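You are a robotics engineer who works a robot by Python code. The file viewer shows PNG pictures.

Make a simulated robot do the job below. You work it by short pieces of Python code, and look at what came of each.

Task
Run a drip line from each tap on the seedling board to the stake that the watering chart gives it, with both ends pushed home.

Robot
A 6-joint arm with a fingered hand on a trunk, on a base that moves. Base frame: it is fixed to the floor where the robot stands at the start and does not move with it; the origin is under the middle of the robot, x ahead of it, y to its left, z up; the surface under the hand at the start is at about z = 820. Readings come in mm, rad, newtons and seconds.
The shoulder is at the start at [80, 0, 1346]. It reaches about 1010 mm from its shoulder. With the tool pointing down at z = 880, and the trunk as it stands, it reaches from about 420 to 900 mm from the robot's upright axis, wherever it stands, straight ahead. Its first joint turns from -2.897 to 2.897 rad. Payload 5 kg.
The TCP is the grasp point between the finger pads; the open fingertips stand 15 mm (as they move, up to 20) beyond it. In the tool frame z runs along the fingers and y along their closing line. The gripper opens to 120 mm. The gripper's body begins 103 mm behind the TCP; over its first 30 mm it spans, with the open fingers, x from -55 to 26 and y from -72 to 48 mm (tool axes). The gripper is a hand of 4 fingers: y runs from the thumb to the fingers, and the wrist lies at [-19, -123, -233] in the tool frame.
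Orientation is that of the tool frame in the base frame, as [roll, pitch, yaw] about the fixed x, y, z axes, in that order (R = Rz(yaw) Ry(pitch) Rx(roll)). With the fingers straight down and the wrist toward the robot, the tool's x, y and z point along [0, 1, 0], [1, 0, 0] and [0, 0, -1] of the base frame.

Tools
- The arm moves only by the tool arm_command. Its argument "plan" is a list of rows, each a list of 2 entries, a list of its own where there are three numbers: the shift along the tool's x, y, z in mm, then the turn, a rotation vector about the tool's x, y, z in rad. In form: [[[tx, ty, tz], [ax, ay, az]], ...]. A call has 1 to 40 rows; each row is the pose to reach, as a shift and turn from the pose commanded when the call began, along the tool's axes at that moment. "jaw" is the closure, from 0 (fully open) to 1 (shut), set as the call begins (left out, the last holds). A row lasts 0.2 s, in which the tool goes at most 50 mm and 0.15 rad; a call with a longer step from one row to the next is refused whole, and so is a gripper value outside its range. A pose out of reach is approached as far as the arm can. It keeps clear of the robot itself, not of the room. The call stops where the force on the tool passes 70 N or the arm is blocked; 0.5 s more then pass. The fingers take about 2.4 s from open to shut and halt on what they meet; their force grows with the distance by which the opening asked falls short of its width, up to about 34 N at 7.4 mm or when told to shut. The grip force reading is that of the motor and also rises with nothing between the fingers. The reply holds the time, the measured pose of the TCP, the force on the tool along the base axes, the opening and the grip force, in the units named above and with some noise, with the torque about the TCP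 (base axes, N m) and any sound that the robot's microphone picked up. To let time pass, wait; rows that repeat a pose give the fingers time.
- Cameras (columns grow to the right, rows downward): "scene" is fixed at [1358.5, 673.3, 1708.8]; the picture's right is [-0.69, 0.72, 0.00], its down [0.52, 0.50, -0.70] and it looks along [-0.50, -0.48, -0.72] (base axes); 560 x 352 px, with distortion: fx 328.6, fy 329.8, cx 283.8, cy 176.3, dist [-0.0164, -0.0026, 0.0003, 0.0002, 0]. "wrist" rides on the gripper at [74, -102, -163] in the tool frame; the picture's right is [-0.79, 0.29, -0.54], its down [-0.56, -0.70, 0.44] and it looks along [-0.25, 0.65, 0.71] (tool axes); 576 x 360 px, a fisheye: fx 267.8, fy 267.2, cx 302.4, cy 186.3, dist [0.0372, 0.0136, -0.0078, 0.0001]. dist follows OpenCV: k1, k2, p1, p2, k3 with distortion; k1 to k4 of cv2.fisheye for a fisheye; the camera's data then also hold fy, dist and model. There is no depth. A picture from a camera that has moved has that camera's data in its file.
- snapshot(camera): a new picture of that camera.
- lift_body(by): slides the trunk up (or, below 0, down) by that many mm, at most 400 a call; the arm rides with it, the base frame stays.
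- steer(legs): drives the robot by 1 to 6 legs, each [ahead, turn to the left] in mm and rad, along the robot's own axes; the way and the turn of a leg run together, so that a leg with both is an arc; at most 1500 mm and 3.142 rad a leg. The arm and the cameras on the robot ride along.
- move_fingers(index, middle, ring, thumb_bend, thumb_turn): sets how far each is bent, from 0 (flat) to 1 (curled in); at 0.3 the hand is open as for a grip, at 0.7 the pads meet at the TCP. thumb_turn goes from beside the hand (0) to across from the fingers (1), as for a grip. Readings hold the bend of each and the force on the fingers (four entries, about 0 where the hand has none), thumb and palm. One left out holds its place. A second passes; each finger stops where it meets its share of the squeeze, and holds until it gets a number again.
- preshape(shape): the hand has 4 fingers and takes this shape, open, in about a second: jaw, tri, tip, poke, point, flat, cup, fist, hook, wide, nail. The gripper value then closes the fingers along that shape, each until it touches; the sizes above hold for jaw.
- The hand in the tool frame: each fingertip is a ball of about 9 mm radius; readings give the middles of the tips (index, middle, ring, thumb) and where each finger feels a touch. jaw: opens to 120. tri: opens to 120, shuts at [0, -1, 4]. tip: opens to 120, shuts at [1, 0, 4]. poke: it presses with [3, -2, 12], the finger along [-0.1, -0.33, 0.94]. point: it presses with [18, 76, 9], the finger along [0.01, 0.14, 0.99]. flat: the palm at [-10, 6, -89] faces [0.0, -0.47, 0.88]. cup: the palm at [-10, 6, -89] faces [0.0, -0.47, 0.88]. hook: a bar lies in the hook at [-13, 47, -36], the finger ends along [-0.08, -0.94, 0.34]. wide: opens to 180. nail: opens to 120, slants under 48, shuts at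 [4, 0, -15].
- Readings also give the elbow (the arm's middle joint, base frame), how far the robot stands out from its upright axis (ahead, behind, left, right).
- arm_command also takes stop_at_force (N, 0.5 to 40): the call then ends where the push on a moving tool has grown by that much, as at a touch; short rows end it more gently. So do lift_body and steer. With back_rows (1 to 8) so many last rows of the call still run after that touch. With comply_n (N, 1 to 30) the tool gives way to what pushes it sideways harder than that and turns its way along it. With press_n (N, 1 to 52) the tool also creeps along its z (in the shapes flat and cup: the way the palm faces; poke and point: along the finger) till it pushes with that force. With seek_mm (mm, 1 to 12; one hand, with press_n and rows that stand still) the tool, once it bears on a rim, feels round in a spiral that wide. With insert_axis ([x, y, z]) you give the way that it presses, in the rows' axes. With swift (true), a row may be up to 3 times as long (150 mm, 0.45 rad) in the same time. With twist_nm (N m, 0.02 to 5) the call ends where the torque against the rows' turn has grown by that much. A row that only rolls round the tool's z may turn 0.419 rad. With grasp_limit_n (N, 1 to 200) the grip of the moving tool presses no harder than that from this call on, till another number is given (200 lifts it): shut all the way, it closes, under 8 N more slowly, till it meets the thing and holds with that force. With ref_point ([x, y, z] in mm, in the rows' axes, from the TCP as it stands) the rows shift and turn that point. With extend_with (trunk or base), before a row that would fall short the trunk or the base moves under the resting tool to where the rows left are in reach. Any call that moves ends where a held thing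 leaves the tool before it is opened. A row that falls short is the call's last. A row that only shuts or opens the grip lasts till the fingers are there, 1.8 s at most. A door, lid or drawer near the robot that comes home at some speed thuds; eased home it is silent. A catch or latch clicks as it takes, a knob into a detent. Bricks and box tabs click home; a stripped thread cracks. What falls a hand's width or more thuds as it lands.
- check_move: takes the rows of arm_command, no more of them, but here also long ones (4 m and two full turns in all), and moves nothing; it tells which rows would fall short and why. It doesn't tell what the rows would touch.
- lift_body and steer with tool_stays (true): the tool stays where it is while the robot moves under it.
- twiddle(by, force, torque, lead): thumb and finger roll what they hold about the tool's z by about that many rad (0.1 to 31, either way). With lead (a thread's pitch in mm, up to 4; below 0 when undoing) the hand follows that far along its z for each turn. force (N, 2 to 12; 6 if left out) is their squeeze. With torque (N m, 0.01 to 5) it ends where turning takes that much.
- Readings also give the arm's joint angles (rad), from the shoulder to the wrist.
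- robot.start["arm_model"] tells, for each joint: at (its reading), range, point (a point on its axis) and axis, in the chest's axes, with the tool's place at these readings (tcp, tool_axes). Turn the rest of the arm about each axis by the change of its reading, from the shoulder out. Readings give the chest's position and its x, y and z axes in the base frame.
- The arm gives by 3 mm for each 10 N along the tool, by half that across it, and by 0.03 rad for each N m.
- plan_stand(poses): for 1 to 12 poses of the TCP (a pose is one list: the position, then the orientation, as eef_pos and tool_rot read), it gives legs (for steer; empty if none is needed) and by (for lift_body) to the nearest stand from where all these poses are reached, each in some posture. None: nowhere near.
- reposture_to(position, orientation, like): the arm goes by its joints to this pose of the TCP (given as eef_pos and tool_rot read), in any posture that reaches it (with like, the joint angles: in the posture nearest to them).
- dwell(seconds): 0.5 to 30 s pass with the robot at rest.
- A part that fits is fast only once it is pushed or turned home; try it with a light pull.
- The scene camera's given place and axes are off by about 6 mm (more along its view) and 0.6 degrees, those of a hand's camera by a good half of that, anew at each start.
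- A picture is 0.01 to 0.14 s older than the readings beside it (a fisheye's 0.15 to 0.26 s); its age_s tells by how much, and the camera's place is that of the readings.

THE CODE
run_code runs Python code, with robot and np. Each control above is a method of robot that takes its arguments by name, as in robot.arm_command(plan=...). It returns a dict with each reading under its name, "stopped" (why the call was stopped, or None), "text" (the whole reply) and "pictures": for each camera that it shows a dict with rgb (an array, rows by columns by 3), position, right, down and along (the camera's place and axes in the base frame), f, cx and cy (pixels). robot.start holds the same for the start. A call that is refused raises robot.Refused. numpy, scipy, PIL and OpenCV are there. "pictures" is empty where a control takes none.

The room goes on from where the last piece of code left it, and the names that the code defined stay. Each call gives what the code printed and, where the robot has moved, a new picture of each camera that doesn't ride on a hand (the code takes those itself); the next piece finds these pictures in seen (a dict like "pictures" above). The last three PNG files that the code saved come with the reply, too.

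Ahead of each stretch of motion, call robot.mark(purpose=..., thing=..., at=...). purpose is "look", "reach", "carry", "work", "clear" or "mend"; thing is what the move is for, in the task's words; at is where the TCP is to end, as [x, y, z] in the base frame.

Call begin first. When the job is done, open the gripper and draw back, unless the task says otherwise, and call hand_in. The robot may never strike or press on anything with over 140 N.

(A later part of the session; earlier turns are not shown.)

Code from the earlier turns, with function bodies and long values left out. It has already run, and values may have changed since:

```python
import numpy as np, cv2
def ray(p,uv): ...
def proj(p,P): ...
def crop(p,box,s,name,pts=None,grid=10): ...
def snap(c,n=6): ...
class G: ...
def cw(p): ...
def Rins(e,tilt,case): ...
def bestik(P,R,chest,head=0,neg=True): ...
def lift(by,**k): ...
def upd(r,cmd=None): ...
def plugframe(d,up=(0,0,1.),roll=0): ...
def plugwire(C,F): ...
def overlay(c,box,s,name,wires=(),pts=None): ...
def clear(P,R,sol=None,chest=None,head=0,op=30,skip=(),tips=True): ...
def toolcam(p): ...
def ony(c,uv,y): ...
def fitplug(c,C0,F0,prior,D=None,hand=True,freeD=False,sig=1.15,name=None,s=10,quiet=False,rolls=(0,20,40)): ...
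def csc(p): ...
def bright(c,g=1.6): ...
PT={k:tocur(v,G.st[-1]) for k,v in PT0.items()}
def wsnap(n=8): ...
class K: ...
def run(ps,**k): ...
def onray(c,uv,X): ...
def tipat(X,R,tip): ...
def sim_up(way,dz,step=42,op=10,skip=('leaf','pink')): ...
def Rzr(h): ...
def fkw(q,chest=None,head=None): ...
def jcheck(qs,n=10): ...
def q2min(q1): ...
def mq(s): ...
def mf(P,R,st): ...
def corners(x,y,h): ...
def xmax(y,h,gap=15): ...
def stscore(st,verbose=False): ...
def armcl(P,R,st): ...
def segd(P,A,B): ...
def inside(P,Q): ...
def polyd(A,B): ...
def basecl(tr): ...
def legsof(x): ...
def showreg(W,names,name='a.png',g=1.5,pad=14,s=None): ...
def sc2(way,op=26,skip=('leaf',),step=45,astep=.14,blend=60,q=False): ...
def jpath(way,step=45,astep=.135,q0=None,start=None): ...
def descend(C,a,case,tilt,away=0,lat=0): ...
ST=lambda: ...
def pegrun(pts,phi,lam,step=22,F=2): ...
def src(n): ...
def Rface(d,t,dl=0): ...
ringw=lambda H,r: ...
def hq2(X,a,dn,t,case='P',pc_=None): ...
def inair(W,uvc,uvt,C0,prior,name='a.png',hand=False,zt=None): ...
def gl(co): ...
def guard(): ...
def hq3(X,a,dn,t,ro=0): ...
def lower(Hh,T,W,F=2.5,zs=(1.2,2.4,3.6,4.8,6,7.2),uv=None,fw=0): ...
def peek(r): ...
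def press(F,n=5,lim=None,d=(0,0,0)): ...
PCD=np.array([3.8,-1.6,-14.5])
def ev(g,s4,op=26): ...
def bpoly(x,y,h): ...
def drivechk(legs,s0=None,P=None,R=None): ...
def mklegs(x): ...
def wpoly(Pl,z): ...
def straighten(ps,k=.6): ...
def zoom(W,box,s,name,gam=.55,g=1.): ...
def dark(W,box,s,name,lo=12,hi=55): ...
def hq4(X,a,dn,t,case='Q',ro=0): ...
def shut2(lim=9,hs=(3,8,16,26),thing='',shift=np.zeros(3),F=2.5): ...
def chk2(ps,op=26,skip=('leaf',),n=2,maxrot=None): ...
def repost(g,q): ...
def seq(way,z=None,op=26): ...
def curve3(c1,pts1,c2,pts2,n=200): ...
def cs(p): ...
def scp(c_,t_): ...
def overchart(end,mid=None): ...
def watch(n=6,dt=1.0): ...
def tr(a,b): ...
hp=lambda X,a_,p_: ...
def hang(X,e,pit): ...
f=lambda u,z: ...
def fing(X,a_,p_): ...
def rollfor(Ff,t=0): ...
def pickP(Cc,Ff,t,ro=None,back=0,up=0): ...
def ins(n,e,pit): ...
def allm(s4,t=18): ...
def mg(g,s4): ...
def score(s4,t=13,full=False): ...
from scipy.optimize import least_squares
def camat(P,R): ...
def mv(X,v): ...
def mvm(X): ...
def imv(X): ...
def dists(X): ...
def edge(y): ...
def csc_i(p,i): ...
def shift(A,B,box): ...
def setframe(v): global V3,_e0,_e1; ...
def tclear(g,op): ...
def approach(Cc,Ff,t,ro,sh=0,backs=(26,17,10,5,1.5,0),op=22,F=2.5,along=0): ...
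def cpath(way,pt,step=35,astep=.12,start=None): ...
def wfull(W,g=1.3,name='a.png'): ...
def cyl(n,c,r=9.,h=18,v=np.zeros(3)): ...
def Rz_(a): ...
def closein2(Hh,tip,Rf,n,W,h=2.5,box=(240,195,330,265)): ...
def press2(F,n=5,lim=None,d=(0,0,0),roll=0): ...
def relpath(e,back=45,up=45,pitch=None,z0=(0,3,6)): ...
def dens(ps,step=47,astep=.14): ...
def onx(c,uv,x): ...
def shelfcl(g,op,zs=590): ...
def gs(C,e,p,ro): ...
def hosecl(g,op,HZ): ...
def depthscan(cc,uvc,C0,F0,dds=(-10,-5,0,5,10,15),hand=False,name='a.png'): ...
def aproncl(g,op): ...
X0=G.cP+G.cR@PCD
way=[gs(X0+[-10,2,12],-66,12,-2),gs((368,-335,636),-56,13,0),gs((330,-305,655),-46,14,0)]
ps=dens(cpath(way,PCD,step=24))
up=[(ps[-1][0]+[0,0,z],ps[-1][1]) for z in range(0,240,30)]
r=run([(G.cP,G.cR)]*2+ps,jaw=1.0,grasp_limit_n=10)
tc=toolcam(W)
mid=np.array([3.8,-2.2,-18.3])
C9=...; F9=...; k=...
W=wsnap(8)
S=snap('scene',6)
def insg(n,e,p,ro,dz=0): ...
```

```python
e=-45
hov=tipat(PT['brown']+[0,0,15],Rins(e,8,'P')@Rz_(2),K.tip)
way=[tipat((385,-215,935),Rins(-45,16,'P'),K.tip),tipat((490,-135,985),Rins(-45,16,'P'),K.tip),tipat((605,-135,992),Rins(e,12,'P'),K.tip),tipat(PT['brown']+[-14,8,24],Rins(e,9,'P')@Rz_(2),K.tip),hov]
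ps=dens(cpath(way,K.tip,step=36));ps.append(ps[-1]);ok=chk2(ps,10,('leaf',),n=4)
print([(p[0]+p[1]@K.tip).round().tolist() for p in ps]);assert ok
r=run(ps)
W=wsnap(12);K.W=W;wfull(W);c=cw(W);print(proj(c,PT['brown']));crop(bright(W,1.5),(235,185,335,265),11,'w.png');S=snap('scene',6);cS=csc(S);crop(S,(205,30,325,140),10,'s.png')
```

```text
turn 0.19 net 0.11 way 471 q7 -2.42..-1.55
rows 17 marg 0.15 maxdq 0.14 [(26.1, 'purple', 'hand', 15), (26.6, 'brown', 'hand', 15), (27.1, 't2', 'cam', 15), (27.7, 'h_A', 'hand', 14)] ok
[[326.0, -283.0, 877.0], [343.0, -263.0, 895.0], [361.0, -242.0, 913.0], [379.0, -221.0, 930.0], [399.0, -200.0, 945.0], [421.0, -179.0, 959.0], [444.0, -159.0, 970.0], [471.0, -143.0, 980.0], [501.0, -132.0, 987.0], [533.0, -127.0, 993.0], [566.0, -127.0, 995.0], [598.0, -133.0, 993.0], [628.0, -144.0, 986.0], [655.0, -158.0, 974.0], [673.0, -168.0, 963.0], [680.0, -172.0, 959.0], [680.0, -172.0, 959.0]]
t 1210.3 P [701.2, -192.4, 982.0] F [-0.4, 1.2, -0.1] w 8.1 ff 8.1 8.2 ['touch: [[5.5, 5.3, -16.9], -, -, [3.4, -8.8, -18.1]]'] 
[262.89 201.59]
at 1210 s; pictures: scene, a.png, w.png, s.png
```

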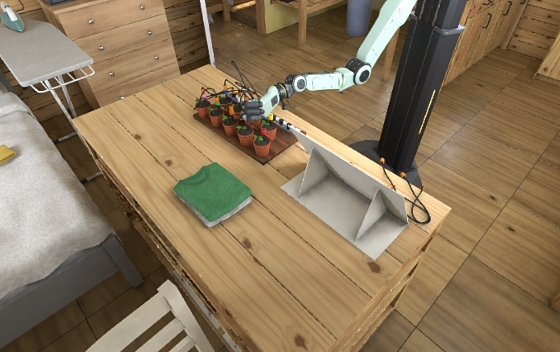

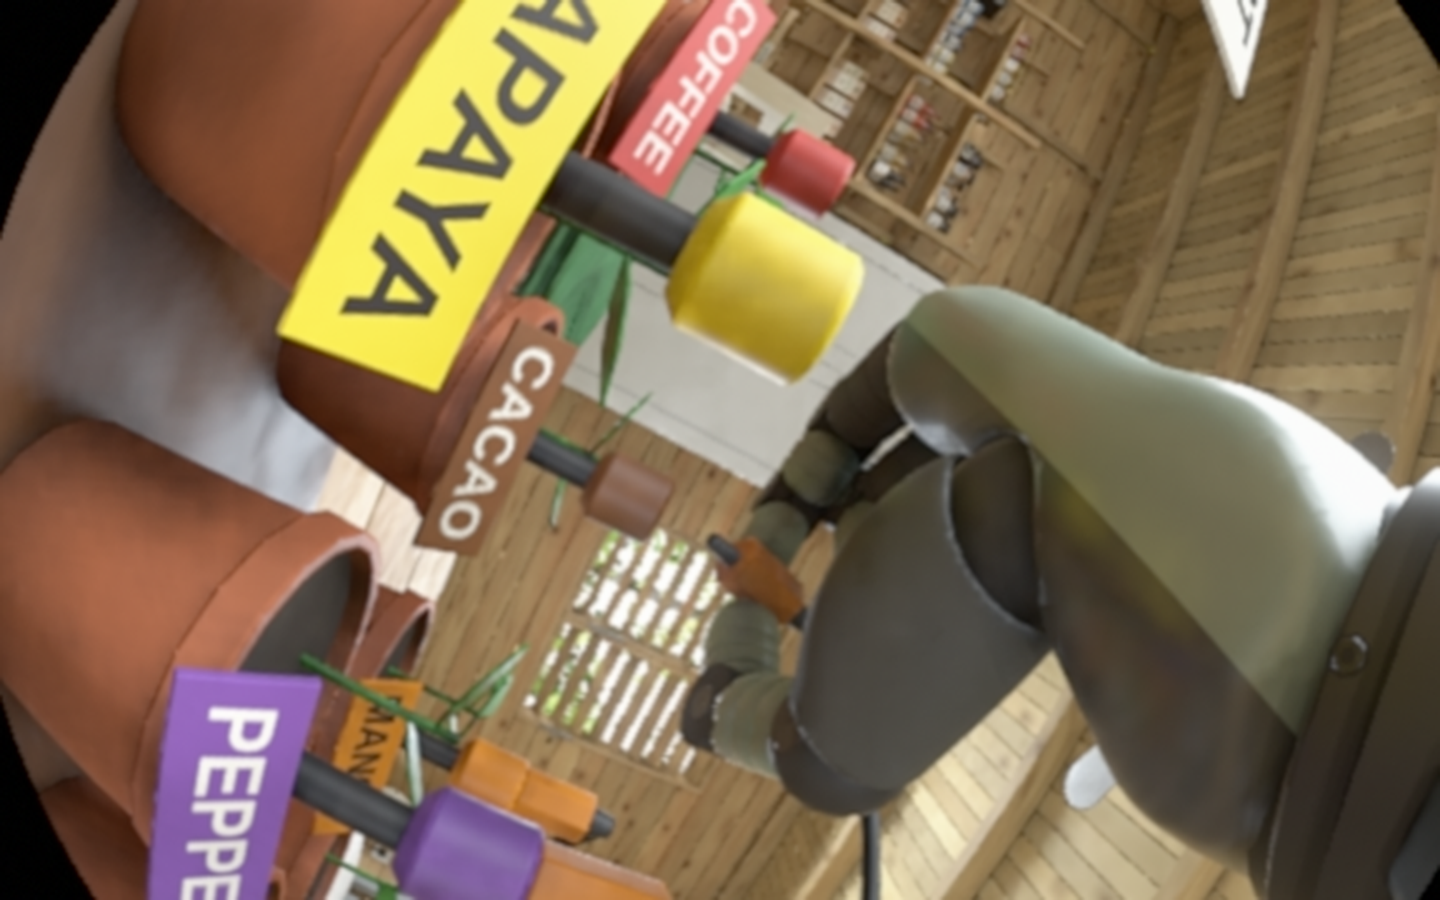

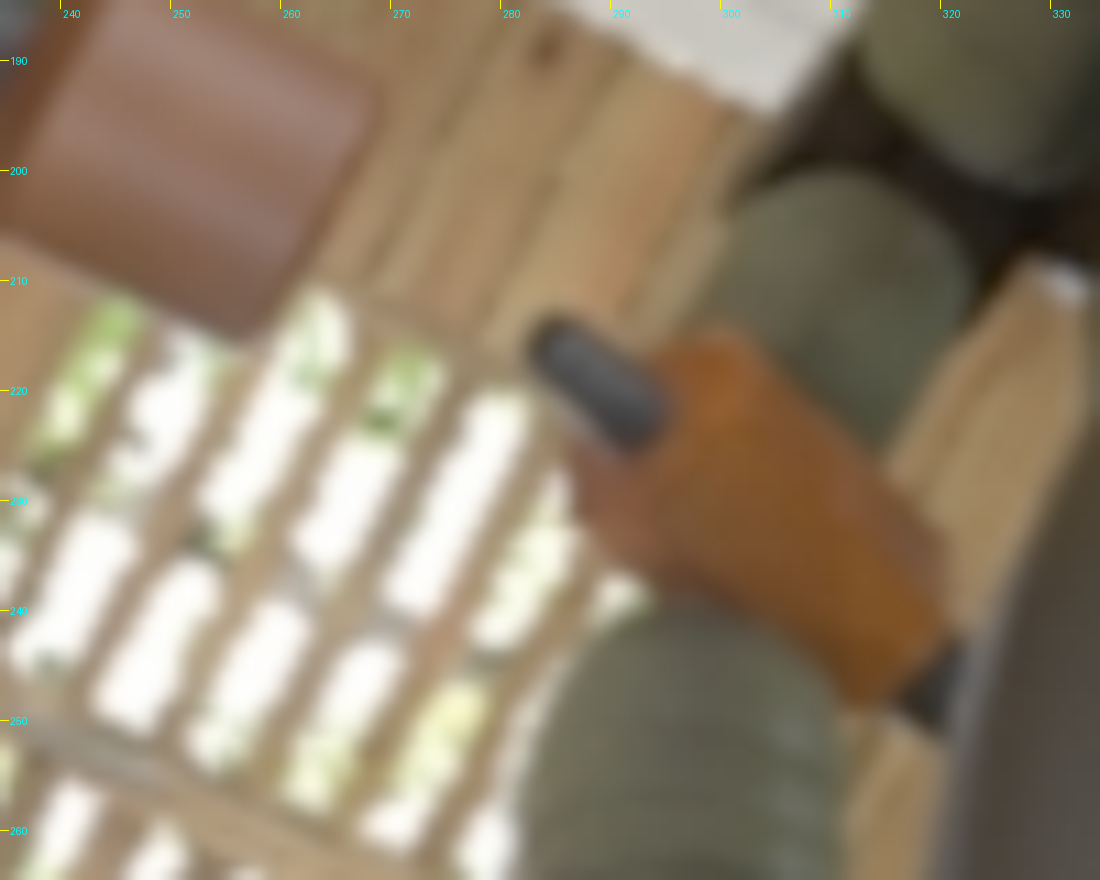

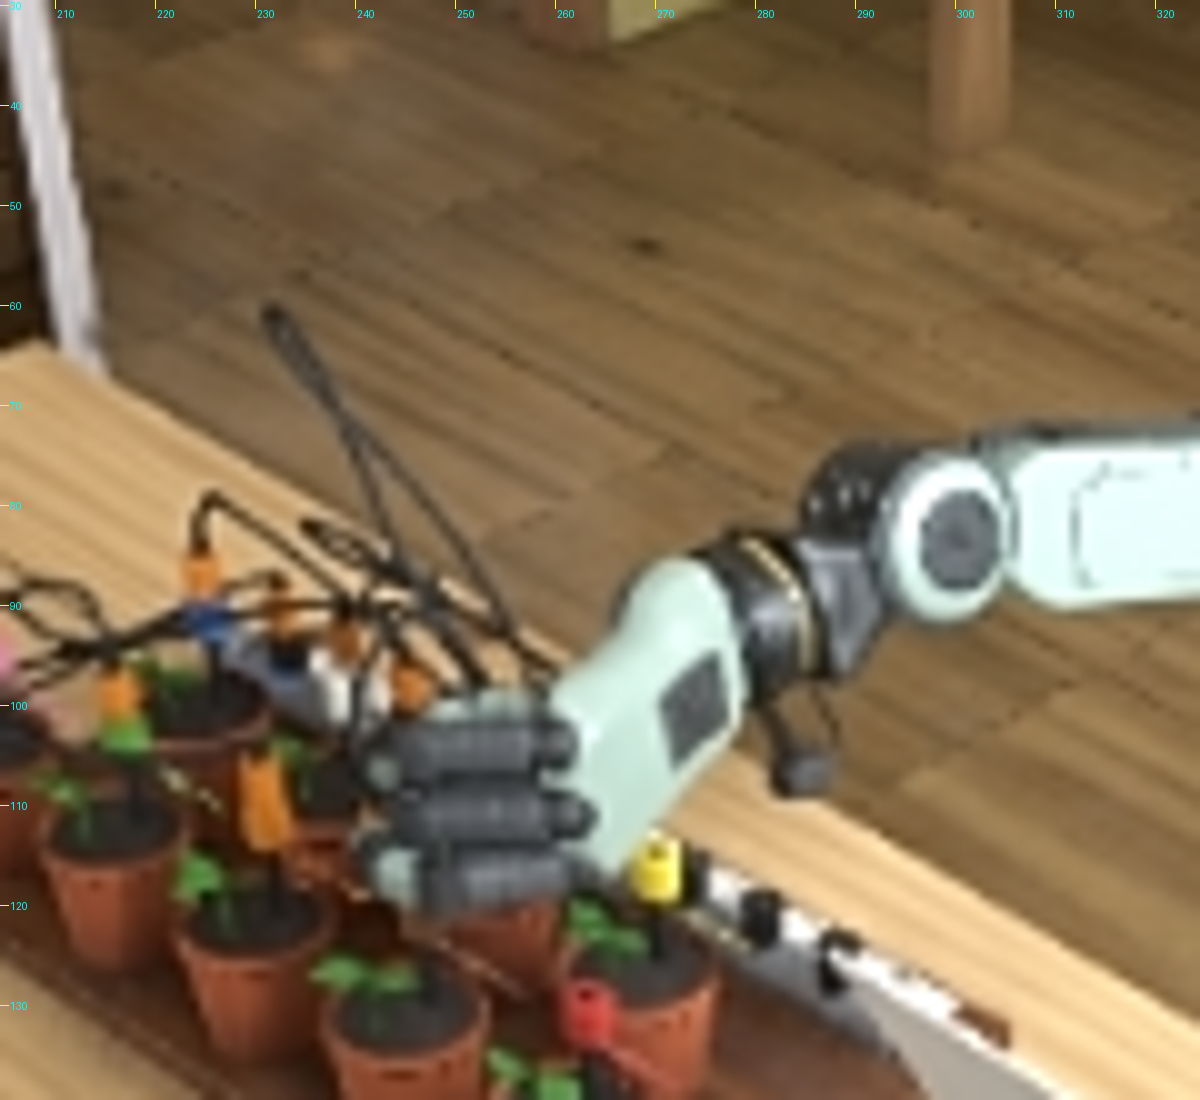

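```python
overlay(cw(bright(W,1.4)),(220,45,355,225),7,'a.png',[cyl(n,c,9.,16) for n in('brown','yellow','red')])
overlay(cw(bright(W,1.4)),(150,280,260,360),10,'b.png',[cyl(n,c,9.,16) for n in('purple','orange')])
print({n:proj(c,PT[n]).round(1).tolist() for n in ('brown','yellow','red','purple','orange')},c['position'])
```

```text
{'brown': [262.9, 201.6], 'yellow': [328.8, 120.2], 'red': [333.9, 71.6], 'purple': [205.6, 351.0], 'orange': [205.7, 314.7]} [ 513.62 -140.43  931.97]
at 1210 s; pictures: a.png, b.png
```

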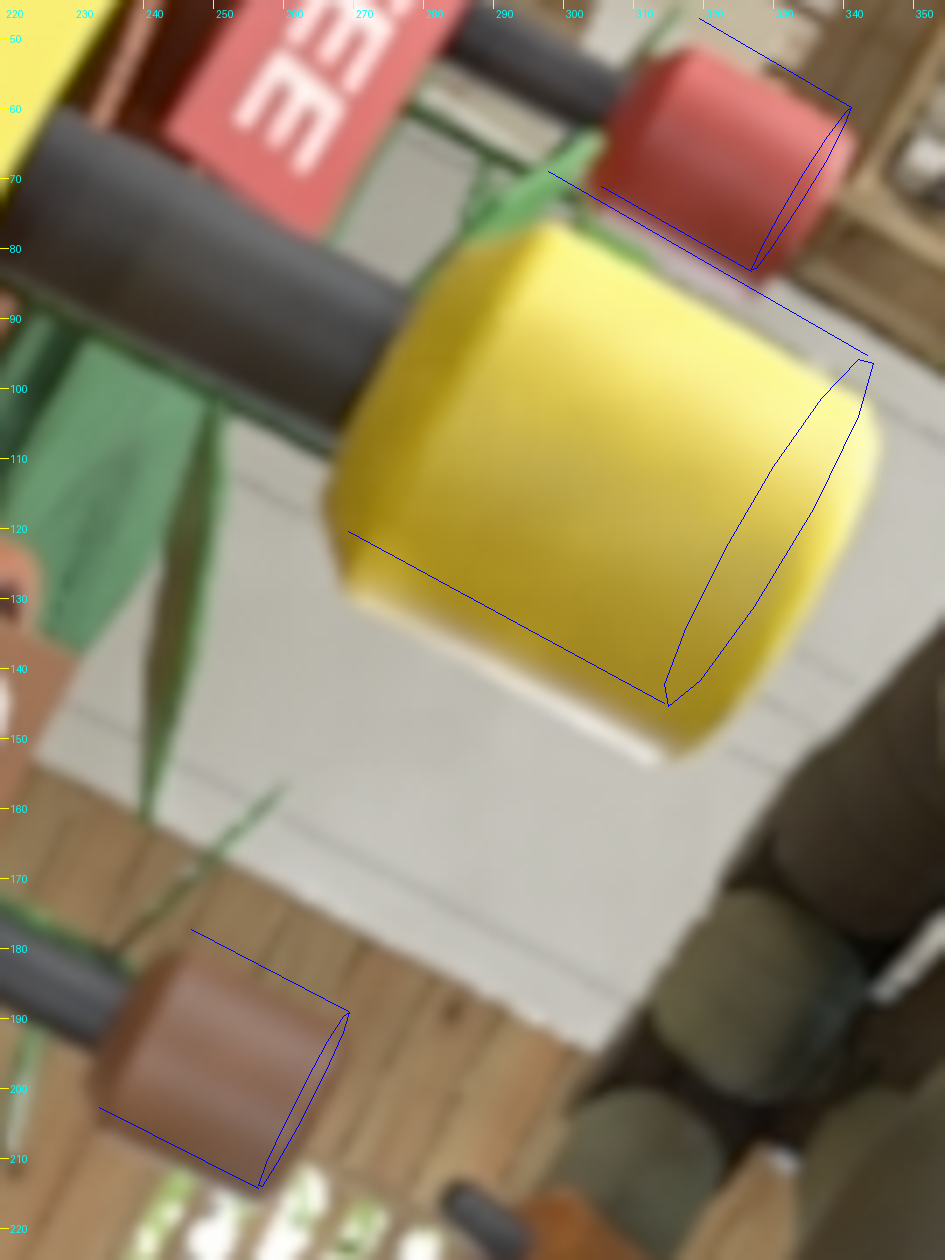

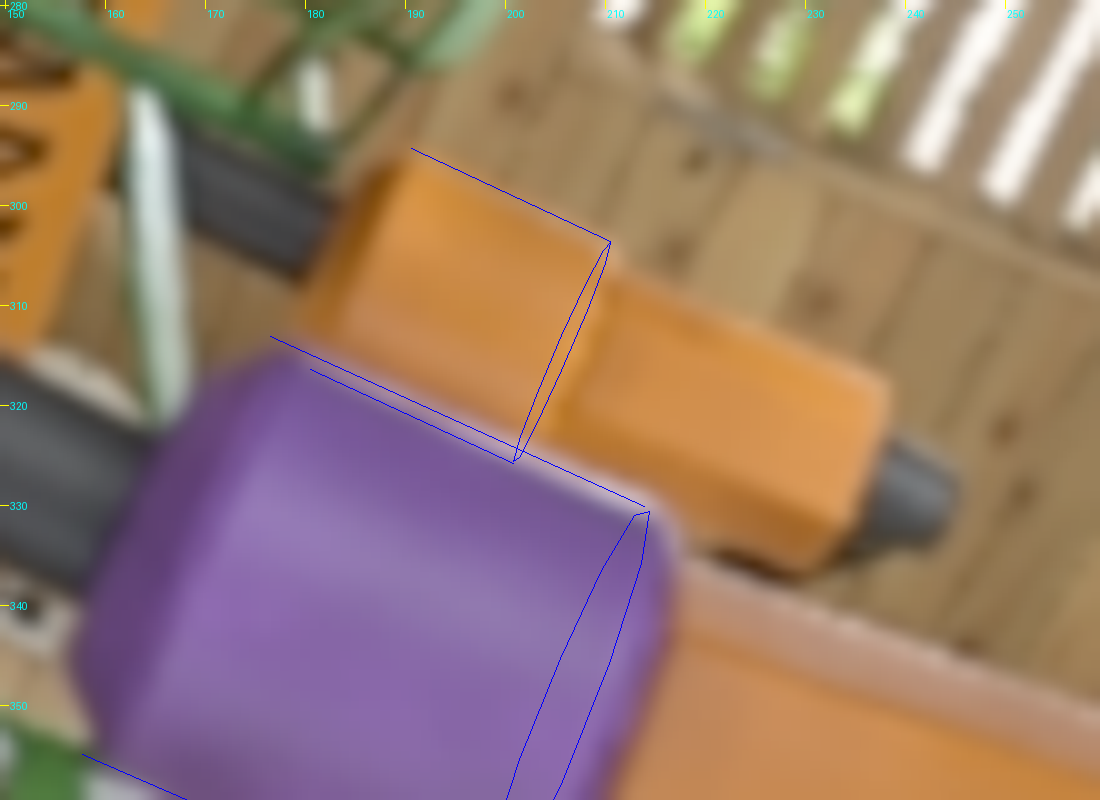

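```python
off={'brown':(0,1.9),'yellow':(.3,6.3),'red':(.5,3.5),'purple':(.6,1.2),'orange':(.6,.6)}
so=least_squares(lambda v:np.concatenate([proj(c,PT[n]+v)-proj(c,PT[n])-o for n,o in off.items()]),np.zeros(3));print(so.x,so.fun.round(1))
Hh=onray(c,proj(c,PT['brown'])+off['brown'],PT['brown']+so.x);print(Hh-PT['brown'])
for y in(-2.5,-3.5,-4.5):
    tip=ony(toolcam(W),(284.3,215.3),y);print(tip.round(1),(W['P']+W['R']@tip-Hh).round(1))
tip=ony(toolcam(W),(284.3,215.3),-3.8);K.tip=tip
W=closein2(Hh,tip,Rins(-45,6,'P')@Rz_(2),'brown',W,h=2.8)
```

```text
[ 1.09 -1.47  0.95] [ 0.3  0.4 -0.7 -0.4 -0.7 -0.5  0.9  0.2  0.2  0.5]
[ 1.14 -1.32  0.64]
[ 24.9  -2.5 -24.9] [ 0.3 -0.7 15.8]
[ 25.3  -3.5 -26.4] [-1.4 -0.3 15.5]
[ 25.8  -4.5 -27.8] [-3.2  0.  15.2]
rows 3 margin 1.12 maxdq 0.07 elbow zmin 981 qend [-0.17  0.5   0.    1.26  0.4  -0.27 -1.88]
  clear [(10.5, 't2', 'cam', 1), (16.0, 'yellow', 'hand', 1), (20.7, 'board', 'cam', 1)]
t 1211.3 P [703.7, -190.4, 969.7] F [0.3, -0.2, -0.2] w 8.1 ff 8.1 8.1 ['touch: [[4.5, 5.0, -17.3], -, -, [3.1, -9.1, -18.3]]'] 
pred hole [280.  215.1]
at 1211 s; pictures: scene, w.png
```

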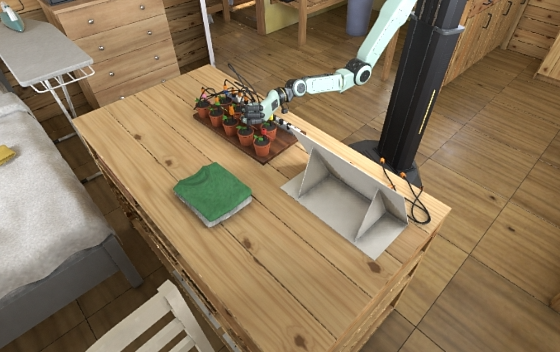

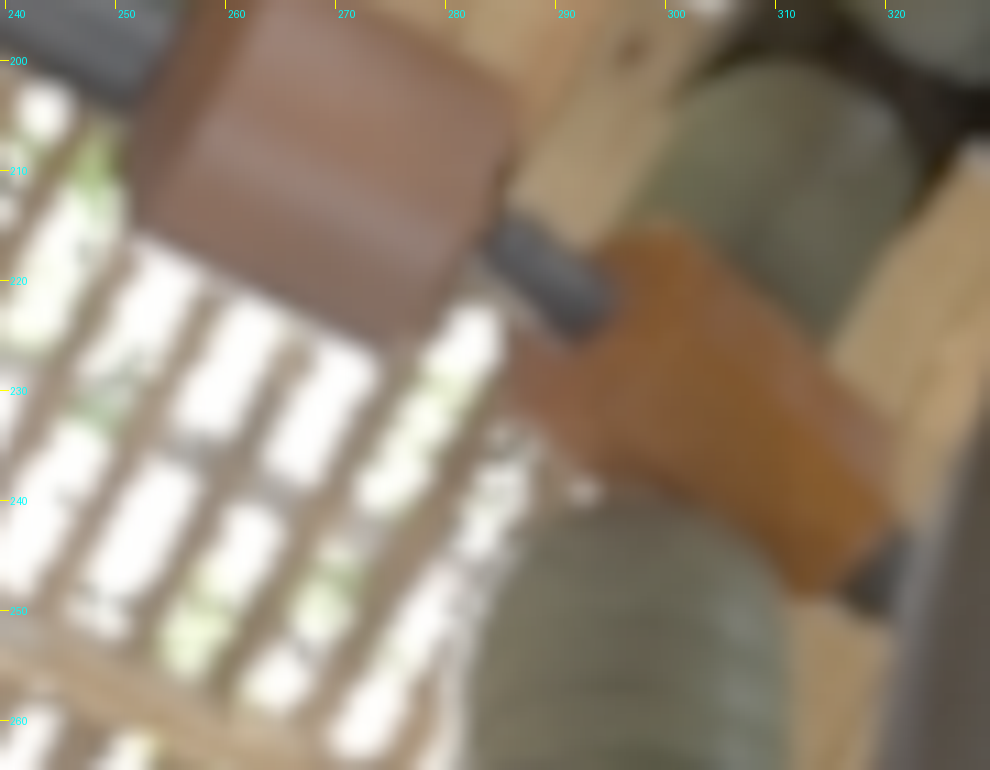

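```python
c=cw(W);H2_=onray(c,(281.0,215.1),Hh);tip=ony(toolcam(W),(284.6,215.6),-3.8);T=W['P']+W['R']@tip;print((H2_-Hh).round(1),(T-H2_).round(1))
W=lower(H2_,T,W,F=2.0)
```

```text
[-0.   0.3  0.6] [1.3 0.5 2.4]
lat -0.8 fwd -1.2
t 1212.9 P [703.5, -191.4, 966.3] F [0.2, 0.0, -0.6] w 4.2 ff 0.0 0.1 [] stopped in row 5: the force on the tool changed by as much as was aske
depth 0.3 None
at 1213 s; pictures: scene, w.png
```

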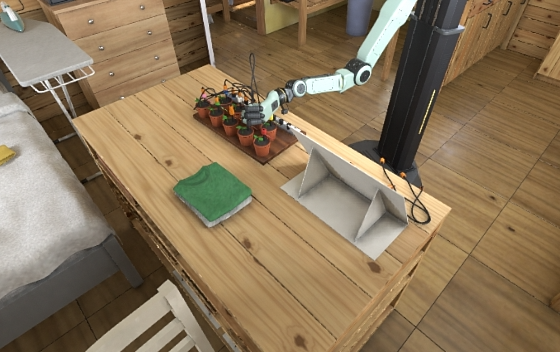

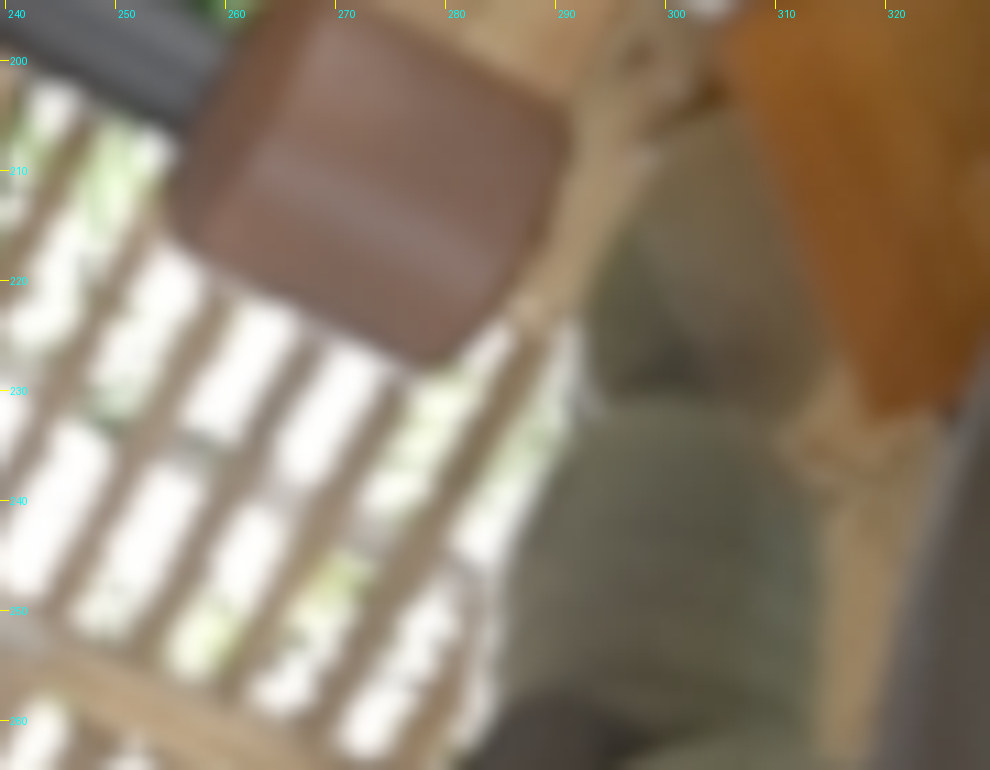

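```python
W=wsnap(10);K.W=W;wfull(W,1.5);S=snap('scene',8);cS=csc(S);crop(S,(205,40,315,140),11,'s.png');print(G.r['text'][:700])
```

```text
time_s: 1212.9
eef_pos: [703.5, -191.4, 966.3]
tool_rot: [2.811, 1.454, 2.025]
ft_force: [0.2, 0.0, -0.6]
torque: [-0.04, 0.02, 0.04]
grip_width: 4.2
gripper_force: 10.1
shape: nail
bend: [0.77, 1.0, 1.0, 0.5, 1.0]
finger forces: [0.0, 0.1, 0.0, 0.0, 0.1, 0.0]
fingertips: [[6.7, 6.3, -17.4], [-10.8, -2.6, -69.1], [-33.5, -4.2, -77.2], [4.0, -10.4, -19.4]]
joint angles: [-0.171, 0.501, 0.0, 1.258, 0.417, -0.276, -1.885]
elbow: [125.0, -32.9, 979.7]
joints allow a turn about the tool's z of: [0.175, -2.269]
trunk travel left (down, up): [-599.0, 241.0]
robot x, y, heading: [-173.8, 57.1, -0.416]
stands out: [906.0, 296.0, 338.0, 338.0]
chest position: [-172.6, 56.6, 1319.8]
chest axes: [[0.913
at 1214 s; pictures: a.png, s.png
```

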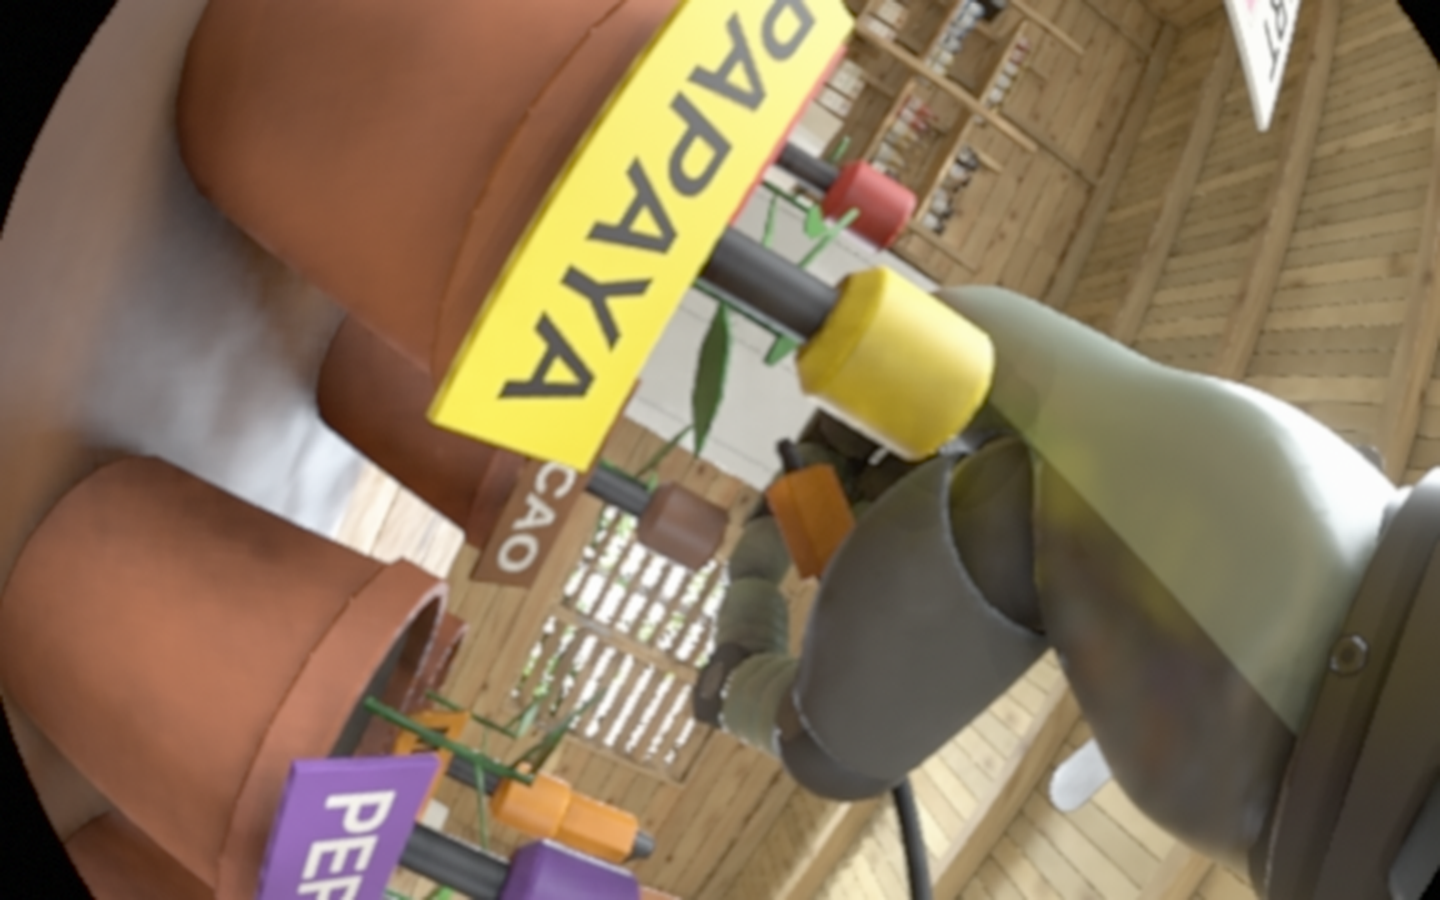

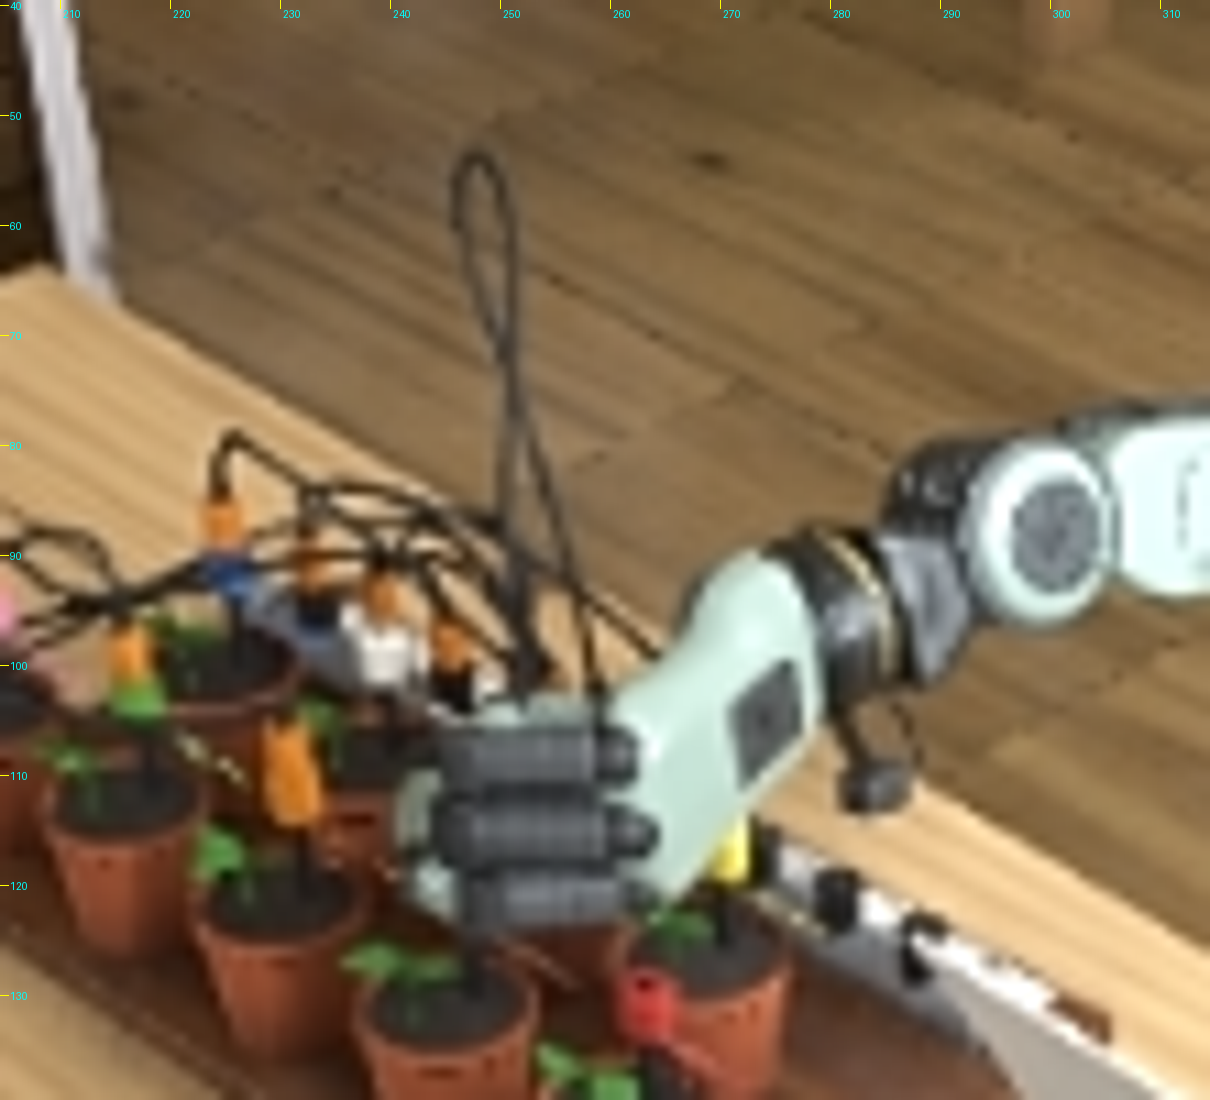

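```python
tc=toolcam(W);crop(bright(W,2.0),(295,160,365,245),12,'w.png')
o=np.array(tc['position']);best=[]
for D in(140,155):
  for dz in(-.4,0,.3):
    C0=o+D*ray(tc,(325,208));T0=o+(D+20*dz)*ray(tc,(313.5,176));d0=(T0-C0)/np.linalg.norm(T0-C0)
    C,F,k=fitplug(tc,C0,plugframe(d0,up=(0,0,1.)),lambda C,F:np.array([(np.linalg.norm(C-o)-150)/20]),name=None,quiet=True,sig=1.25,rolls=(0,30),s=9,hand=True)
    print(round(k,3),C.round(1),F[:,0].round(2),np.linalg.norm(C-o).round());best.append((k,C,F))
k,Cd,Fd=min(best,key=lambda a:a[0]);overlay(toolcam(bright(W,2)),(295,160,365,245),12,'a.png',[plugwire(Cd,Fd)])
print('world',(W['P']+W['R']@Cd).round(),(W['R']@Fd[:,0]).round(2),'ball tool',(Cd-20*Fd[:,0]).round())
c=cw(W)
ps_=np.array([(250,103),(247,97.5),(243,92),(238,88),(233,85),(232,83.5),(237,83.5),(243,85),(250,88),(257,93),(264,99)])
print(curve3(c,[(360,313),(365,335),(369,358)],cS,ps_))
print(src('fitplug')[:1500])
```

```text
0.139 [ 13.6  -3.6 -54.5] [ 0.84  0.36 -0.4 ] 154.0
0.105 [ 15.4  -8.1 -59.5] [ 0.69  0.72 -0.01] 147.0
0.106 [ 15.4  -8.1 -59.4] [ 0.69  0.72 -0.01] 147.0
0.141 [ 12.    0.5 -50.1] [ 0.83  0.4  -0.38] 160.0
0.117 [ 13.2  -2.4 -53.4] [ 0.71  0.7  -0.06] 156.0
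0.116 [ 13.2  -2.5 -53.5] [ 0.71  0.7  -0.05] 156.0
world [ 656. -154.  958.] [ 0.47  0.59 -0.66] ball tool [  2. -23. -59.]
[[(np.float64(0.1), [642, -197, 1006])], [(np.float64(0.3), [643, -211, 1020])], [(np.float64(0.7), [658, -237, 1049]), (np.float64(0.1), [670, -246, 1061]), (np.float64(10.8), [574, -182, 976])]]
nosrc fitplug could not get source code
at 1214 s; pictures: w.png, a.png
```

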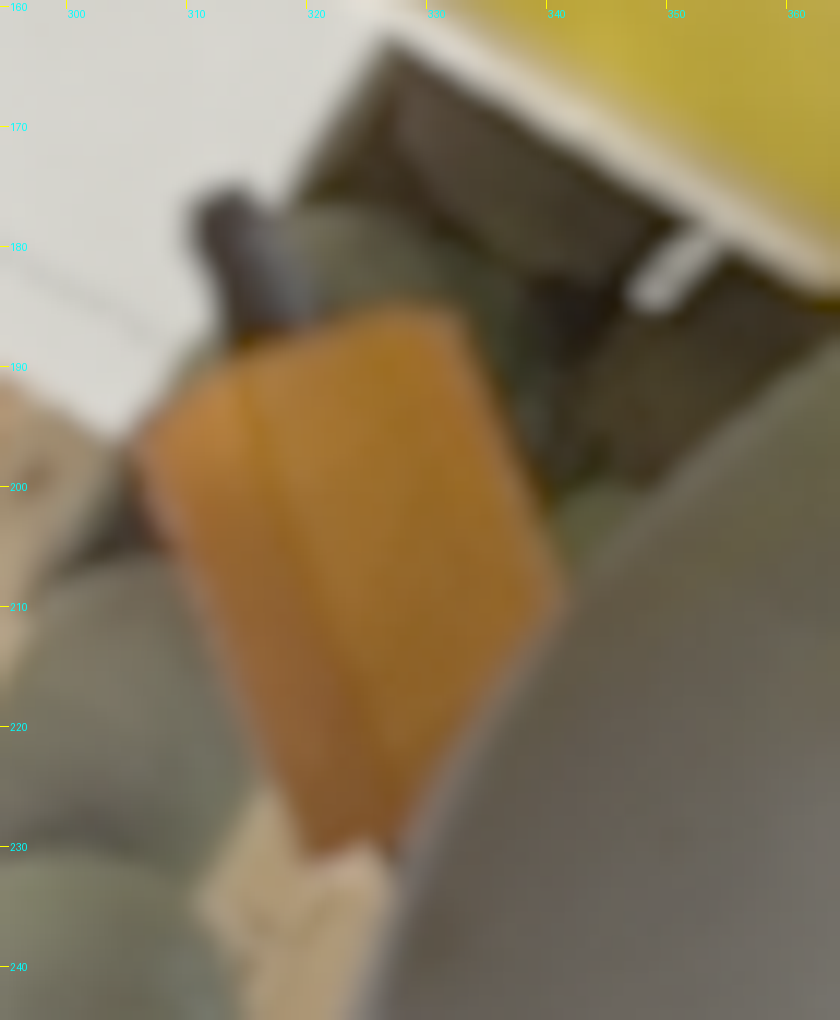

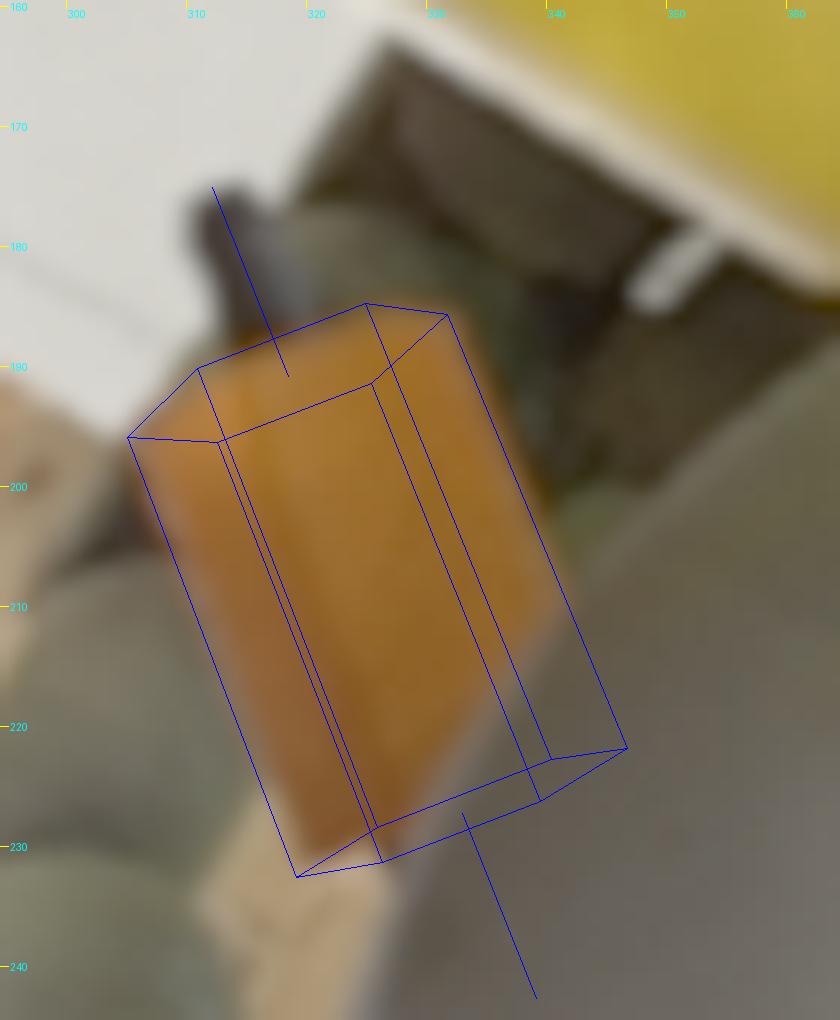

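```python
Cw0=W['P']+W['R']@Cd;dw0=W['R']@Fd[:,0];c_0=cw(W);uv_0=proj(c_0,Cw0);uvt_0=proj(c_0,Cw0+20.5*dw0)
P=G.cP.copy();R=G.cR.copy()
ps=[(P+[0,0,1]-b*R[:,2],R) for b in(0,4,10,16,18,18)];assert chk2(ps,40,('leaf',))
robot.mark(purpose='mend',thing='slipped plug of the line from tap 4',at=ps[-1][0].round().tolist())
r=run(ps,jaw=1-40/120,stop_at_force=3)
W=wsnap(10);K.W=W;c=cw(W);wfull(W,1.5);overlay(cw(bright(W,1.8)),(270,160,365,260),10,'w.png',[plugwire(Cw0,W['R']@Fd)])
```

```text
Traceback (most recent call last):
  File "code731", line 3, in <module>
    ps=[(P+[0,0,1]-b*R[:,2],R) for b in(0,4,10,16,18,18)];assert chk2(ps,40,('leaf',))
                                                                 ~~~~^^^^^^^^^^^^^^^^^
  File "code538", line 7, in chk2
    o=track(ps)
IndexError: too many indices for array: array is 1-dimensional, but 2 were indexed
at 1214 s; pictures: none, as the robot has not moved
```

```python
guard();print(np.shape(T0))
print(fkw(G.q)[0].round(1),G.P.round(1))
ps=[(P+[0,0,1]-b*R[:,2],R) for b in(0,4,10,16,18,18)];assert chk2(ps,40,('leaf',))
robot.mark(purpose='mend',thing='slipped plug of the line from tap 4',at=ps[-1][0].round().tolist())
r=run(ps,jaw=1-40/120,stop_at_force=3)
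W=wsnap(10);K.W=W;c=cw(W);wfull(W,1.5);overlay(cw(bright(W,1.8)),(270,160,365,260),10,'w.png',[plugwire(Cw0,W['R']@Fd)])
```

```text
(4, 4)
[ 703.8 -190.1  966.9] [ 704.6 -191.3  967.6]
turn 0.00 net 0.00 way 19 q7 -1.88..-1.79
rows 6 marg 0.73 maxdq 0.03 [(10.7, 't2', 'cam', 0), (15.5, 'yellow', 'hand', 0)] ok
t 1215.6 P [690.9, -177.9, 969.6] F [-0.9, -0.3, 0.1] w 39.8 ff 0.0 0.0 []
at 1216 s; pictures: scene, a.png, w.png
```

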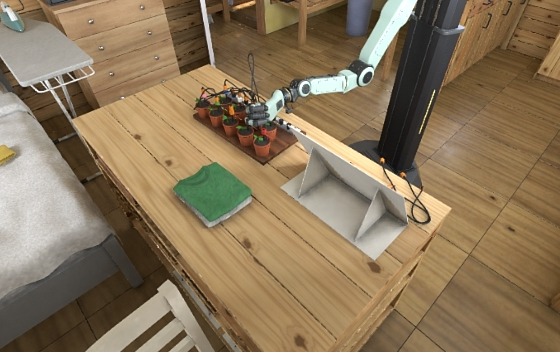

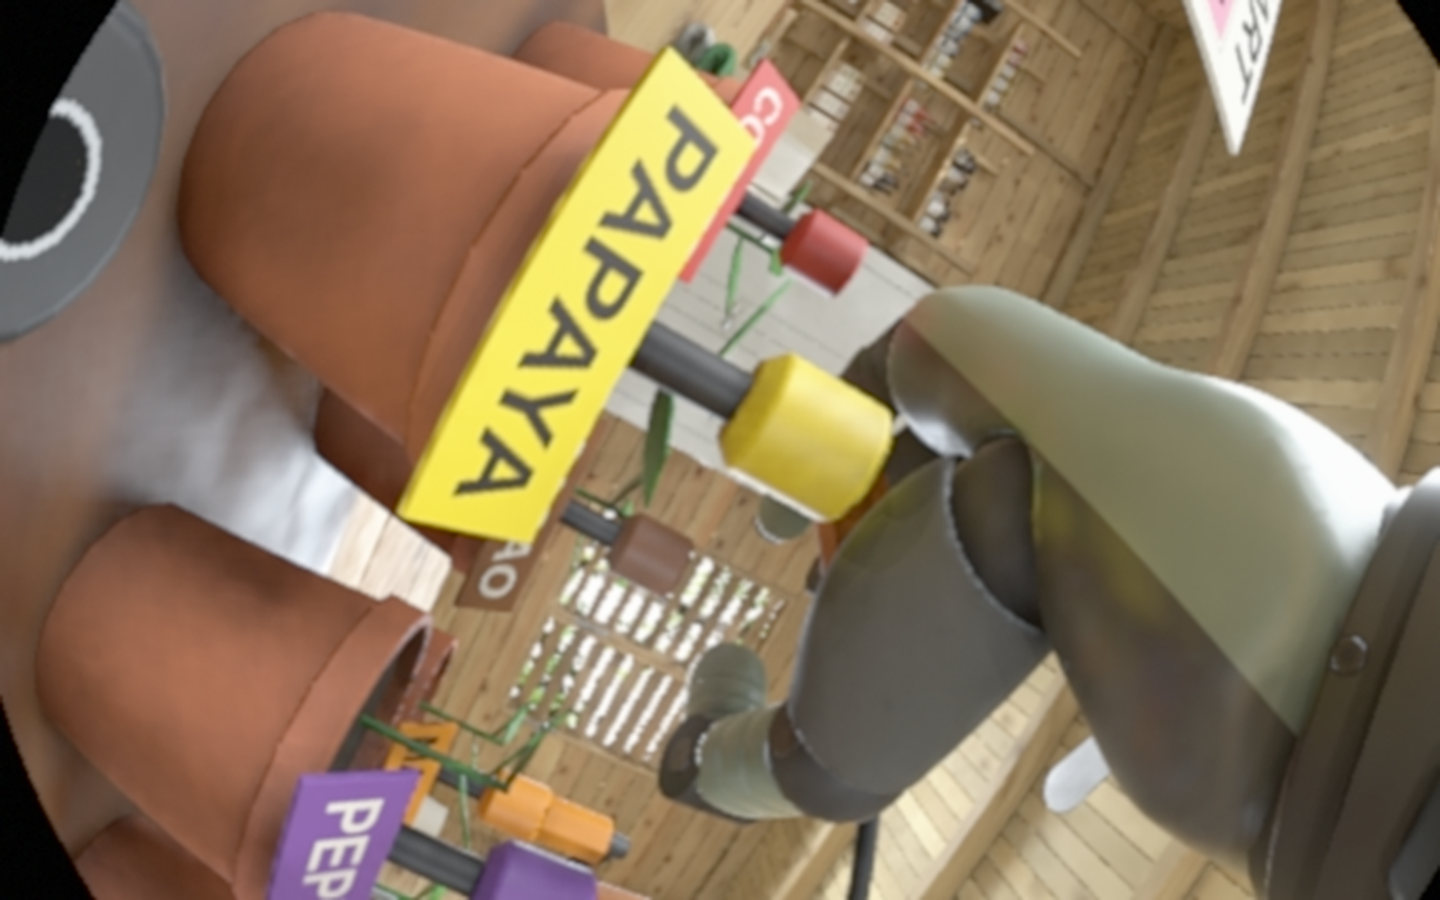

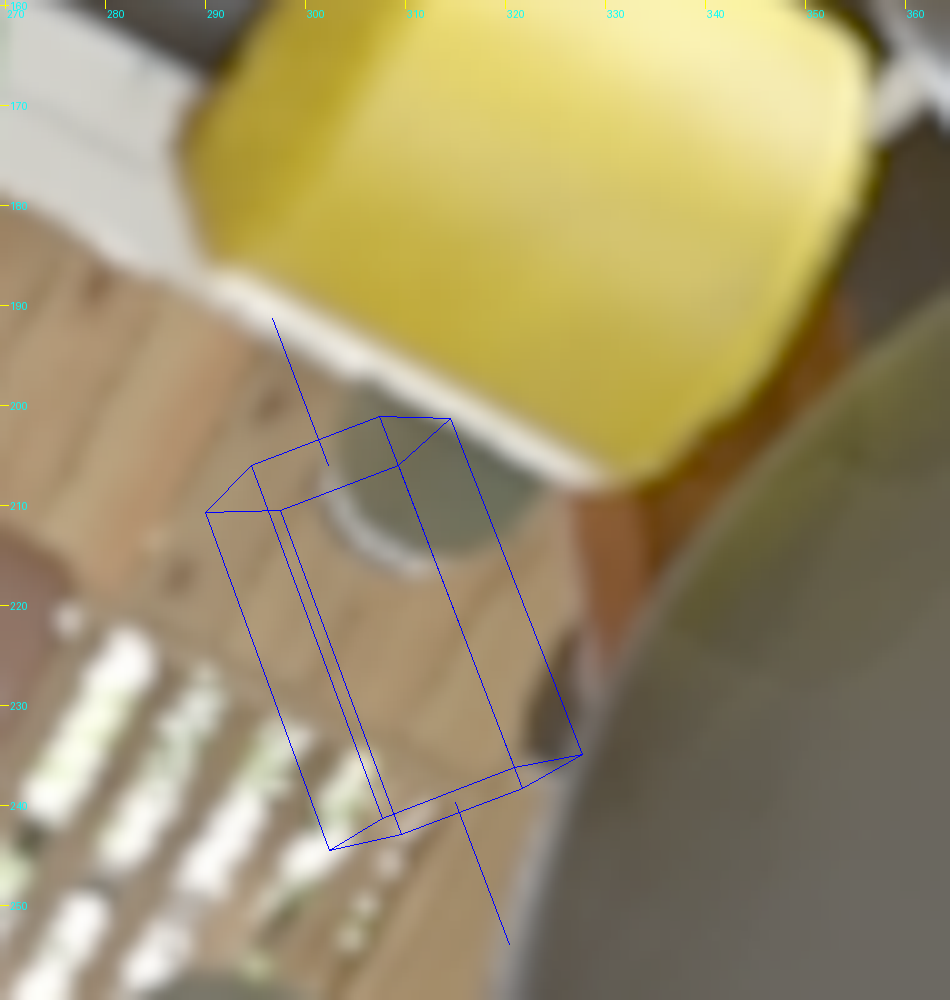

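```python
r=upd(robot.move_fingers(index=1.0,middle=1.0,ring=1.0));print(r['fingertips'],r['bend'],r['finger forces'],r.get('touch'),r['ft_force'])
W=wsnap(10);K.W=W;wfull(W,1.6);S=snap('scene',8);cS=csc(S);crop(S,(205,40,315,140),11,'s.png')
```

```text
[[8.3, 15.8, -19.8], [-11.3, -7.4, -64.5], [-33.2, -11.2, -72.6], [2.7, -30.5, -17.1]] [0.74, 0.98, 0.99, 0.48, 1.0] [0.0, 0.0, 0.1, 0.0, 0.0, 0.0] None [0.4, 0.5, -0.2]
at 1217 s; pictures: scene, a.png, s.png
```

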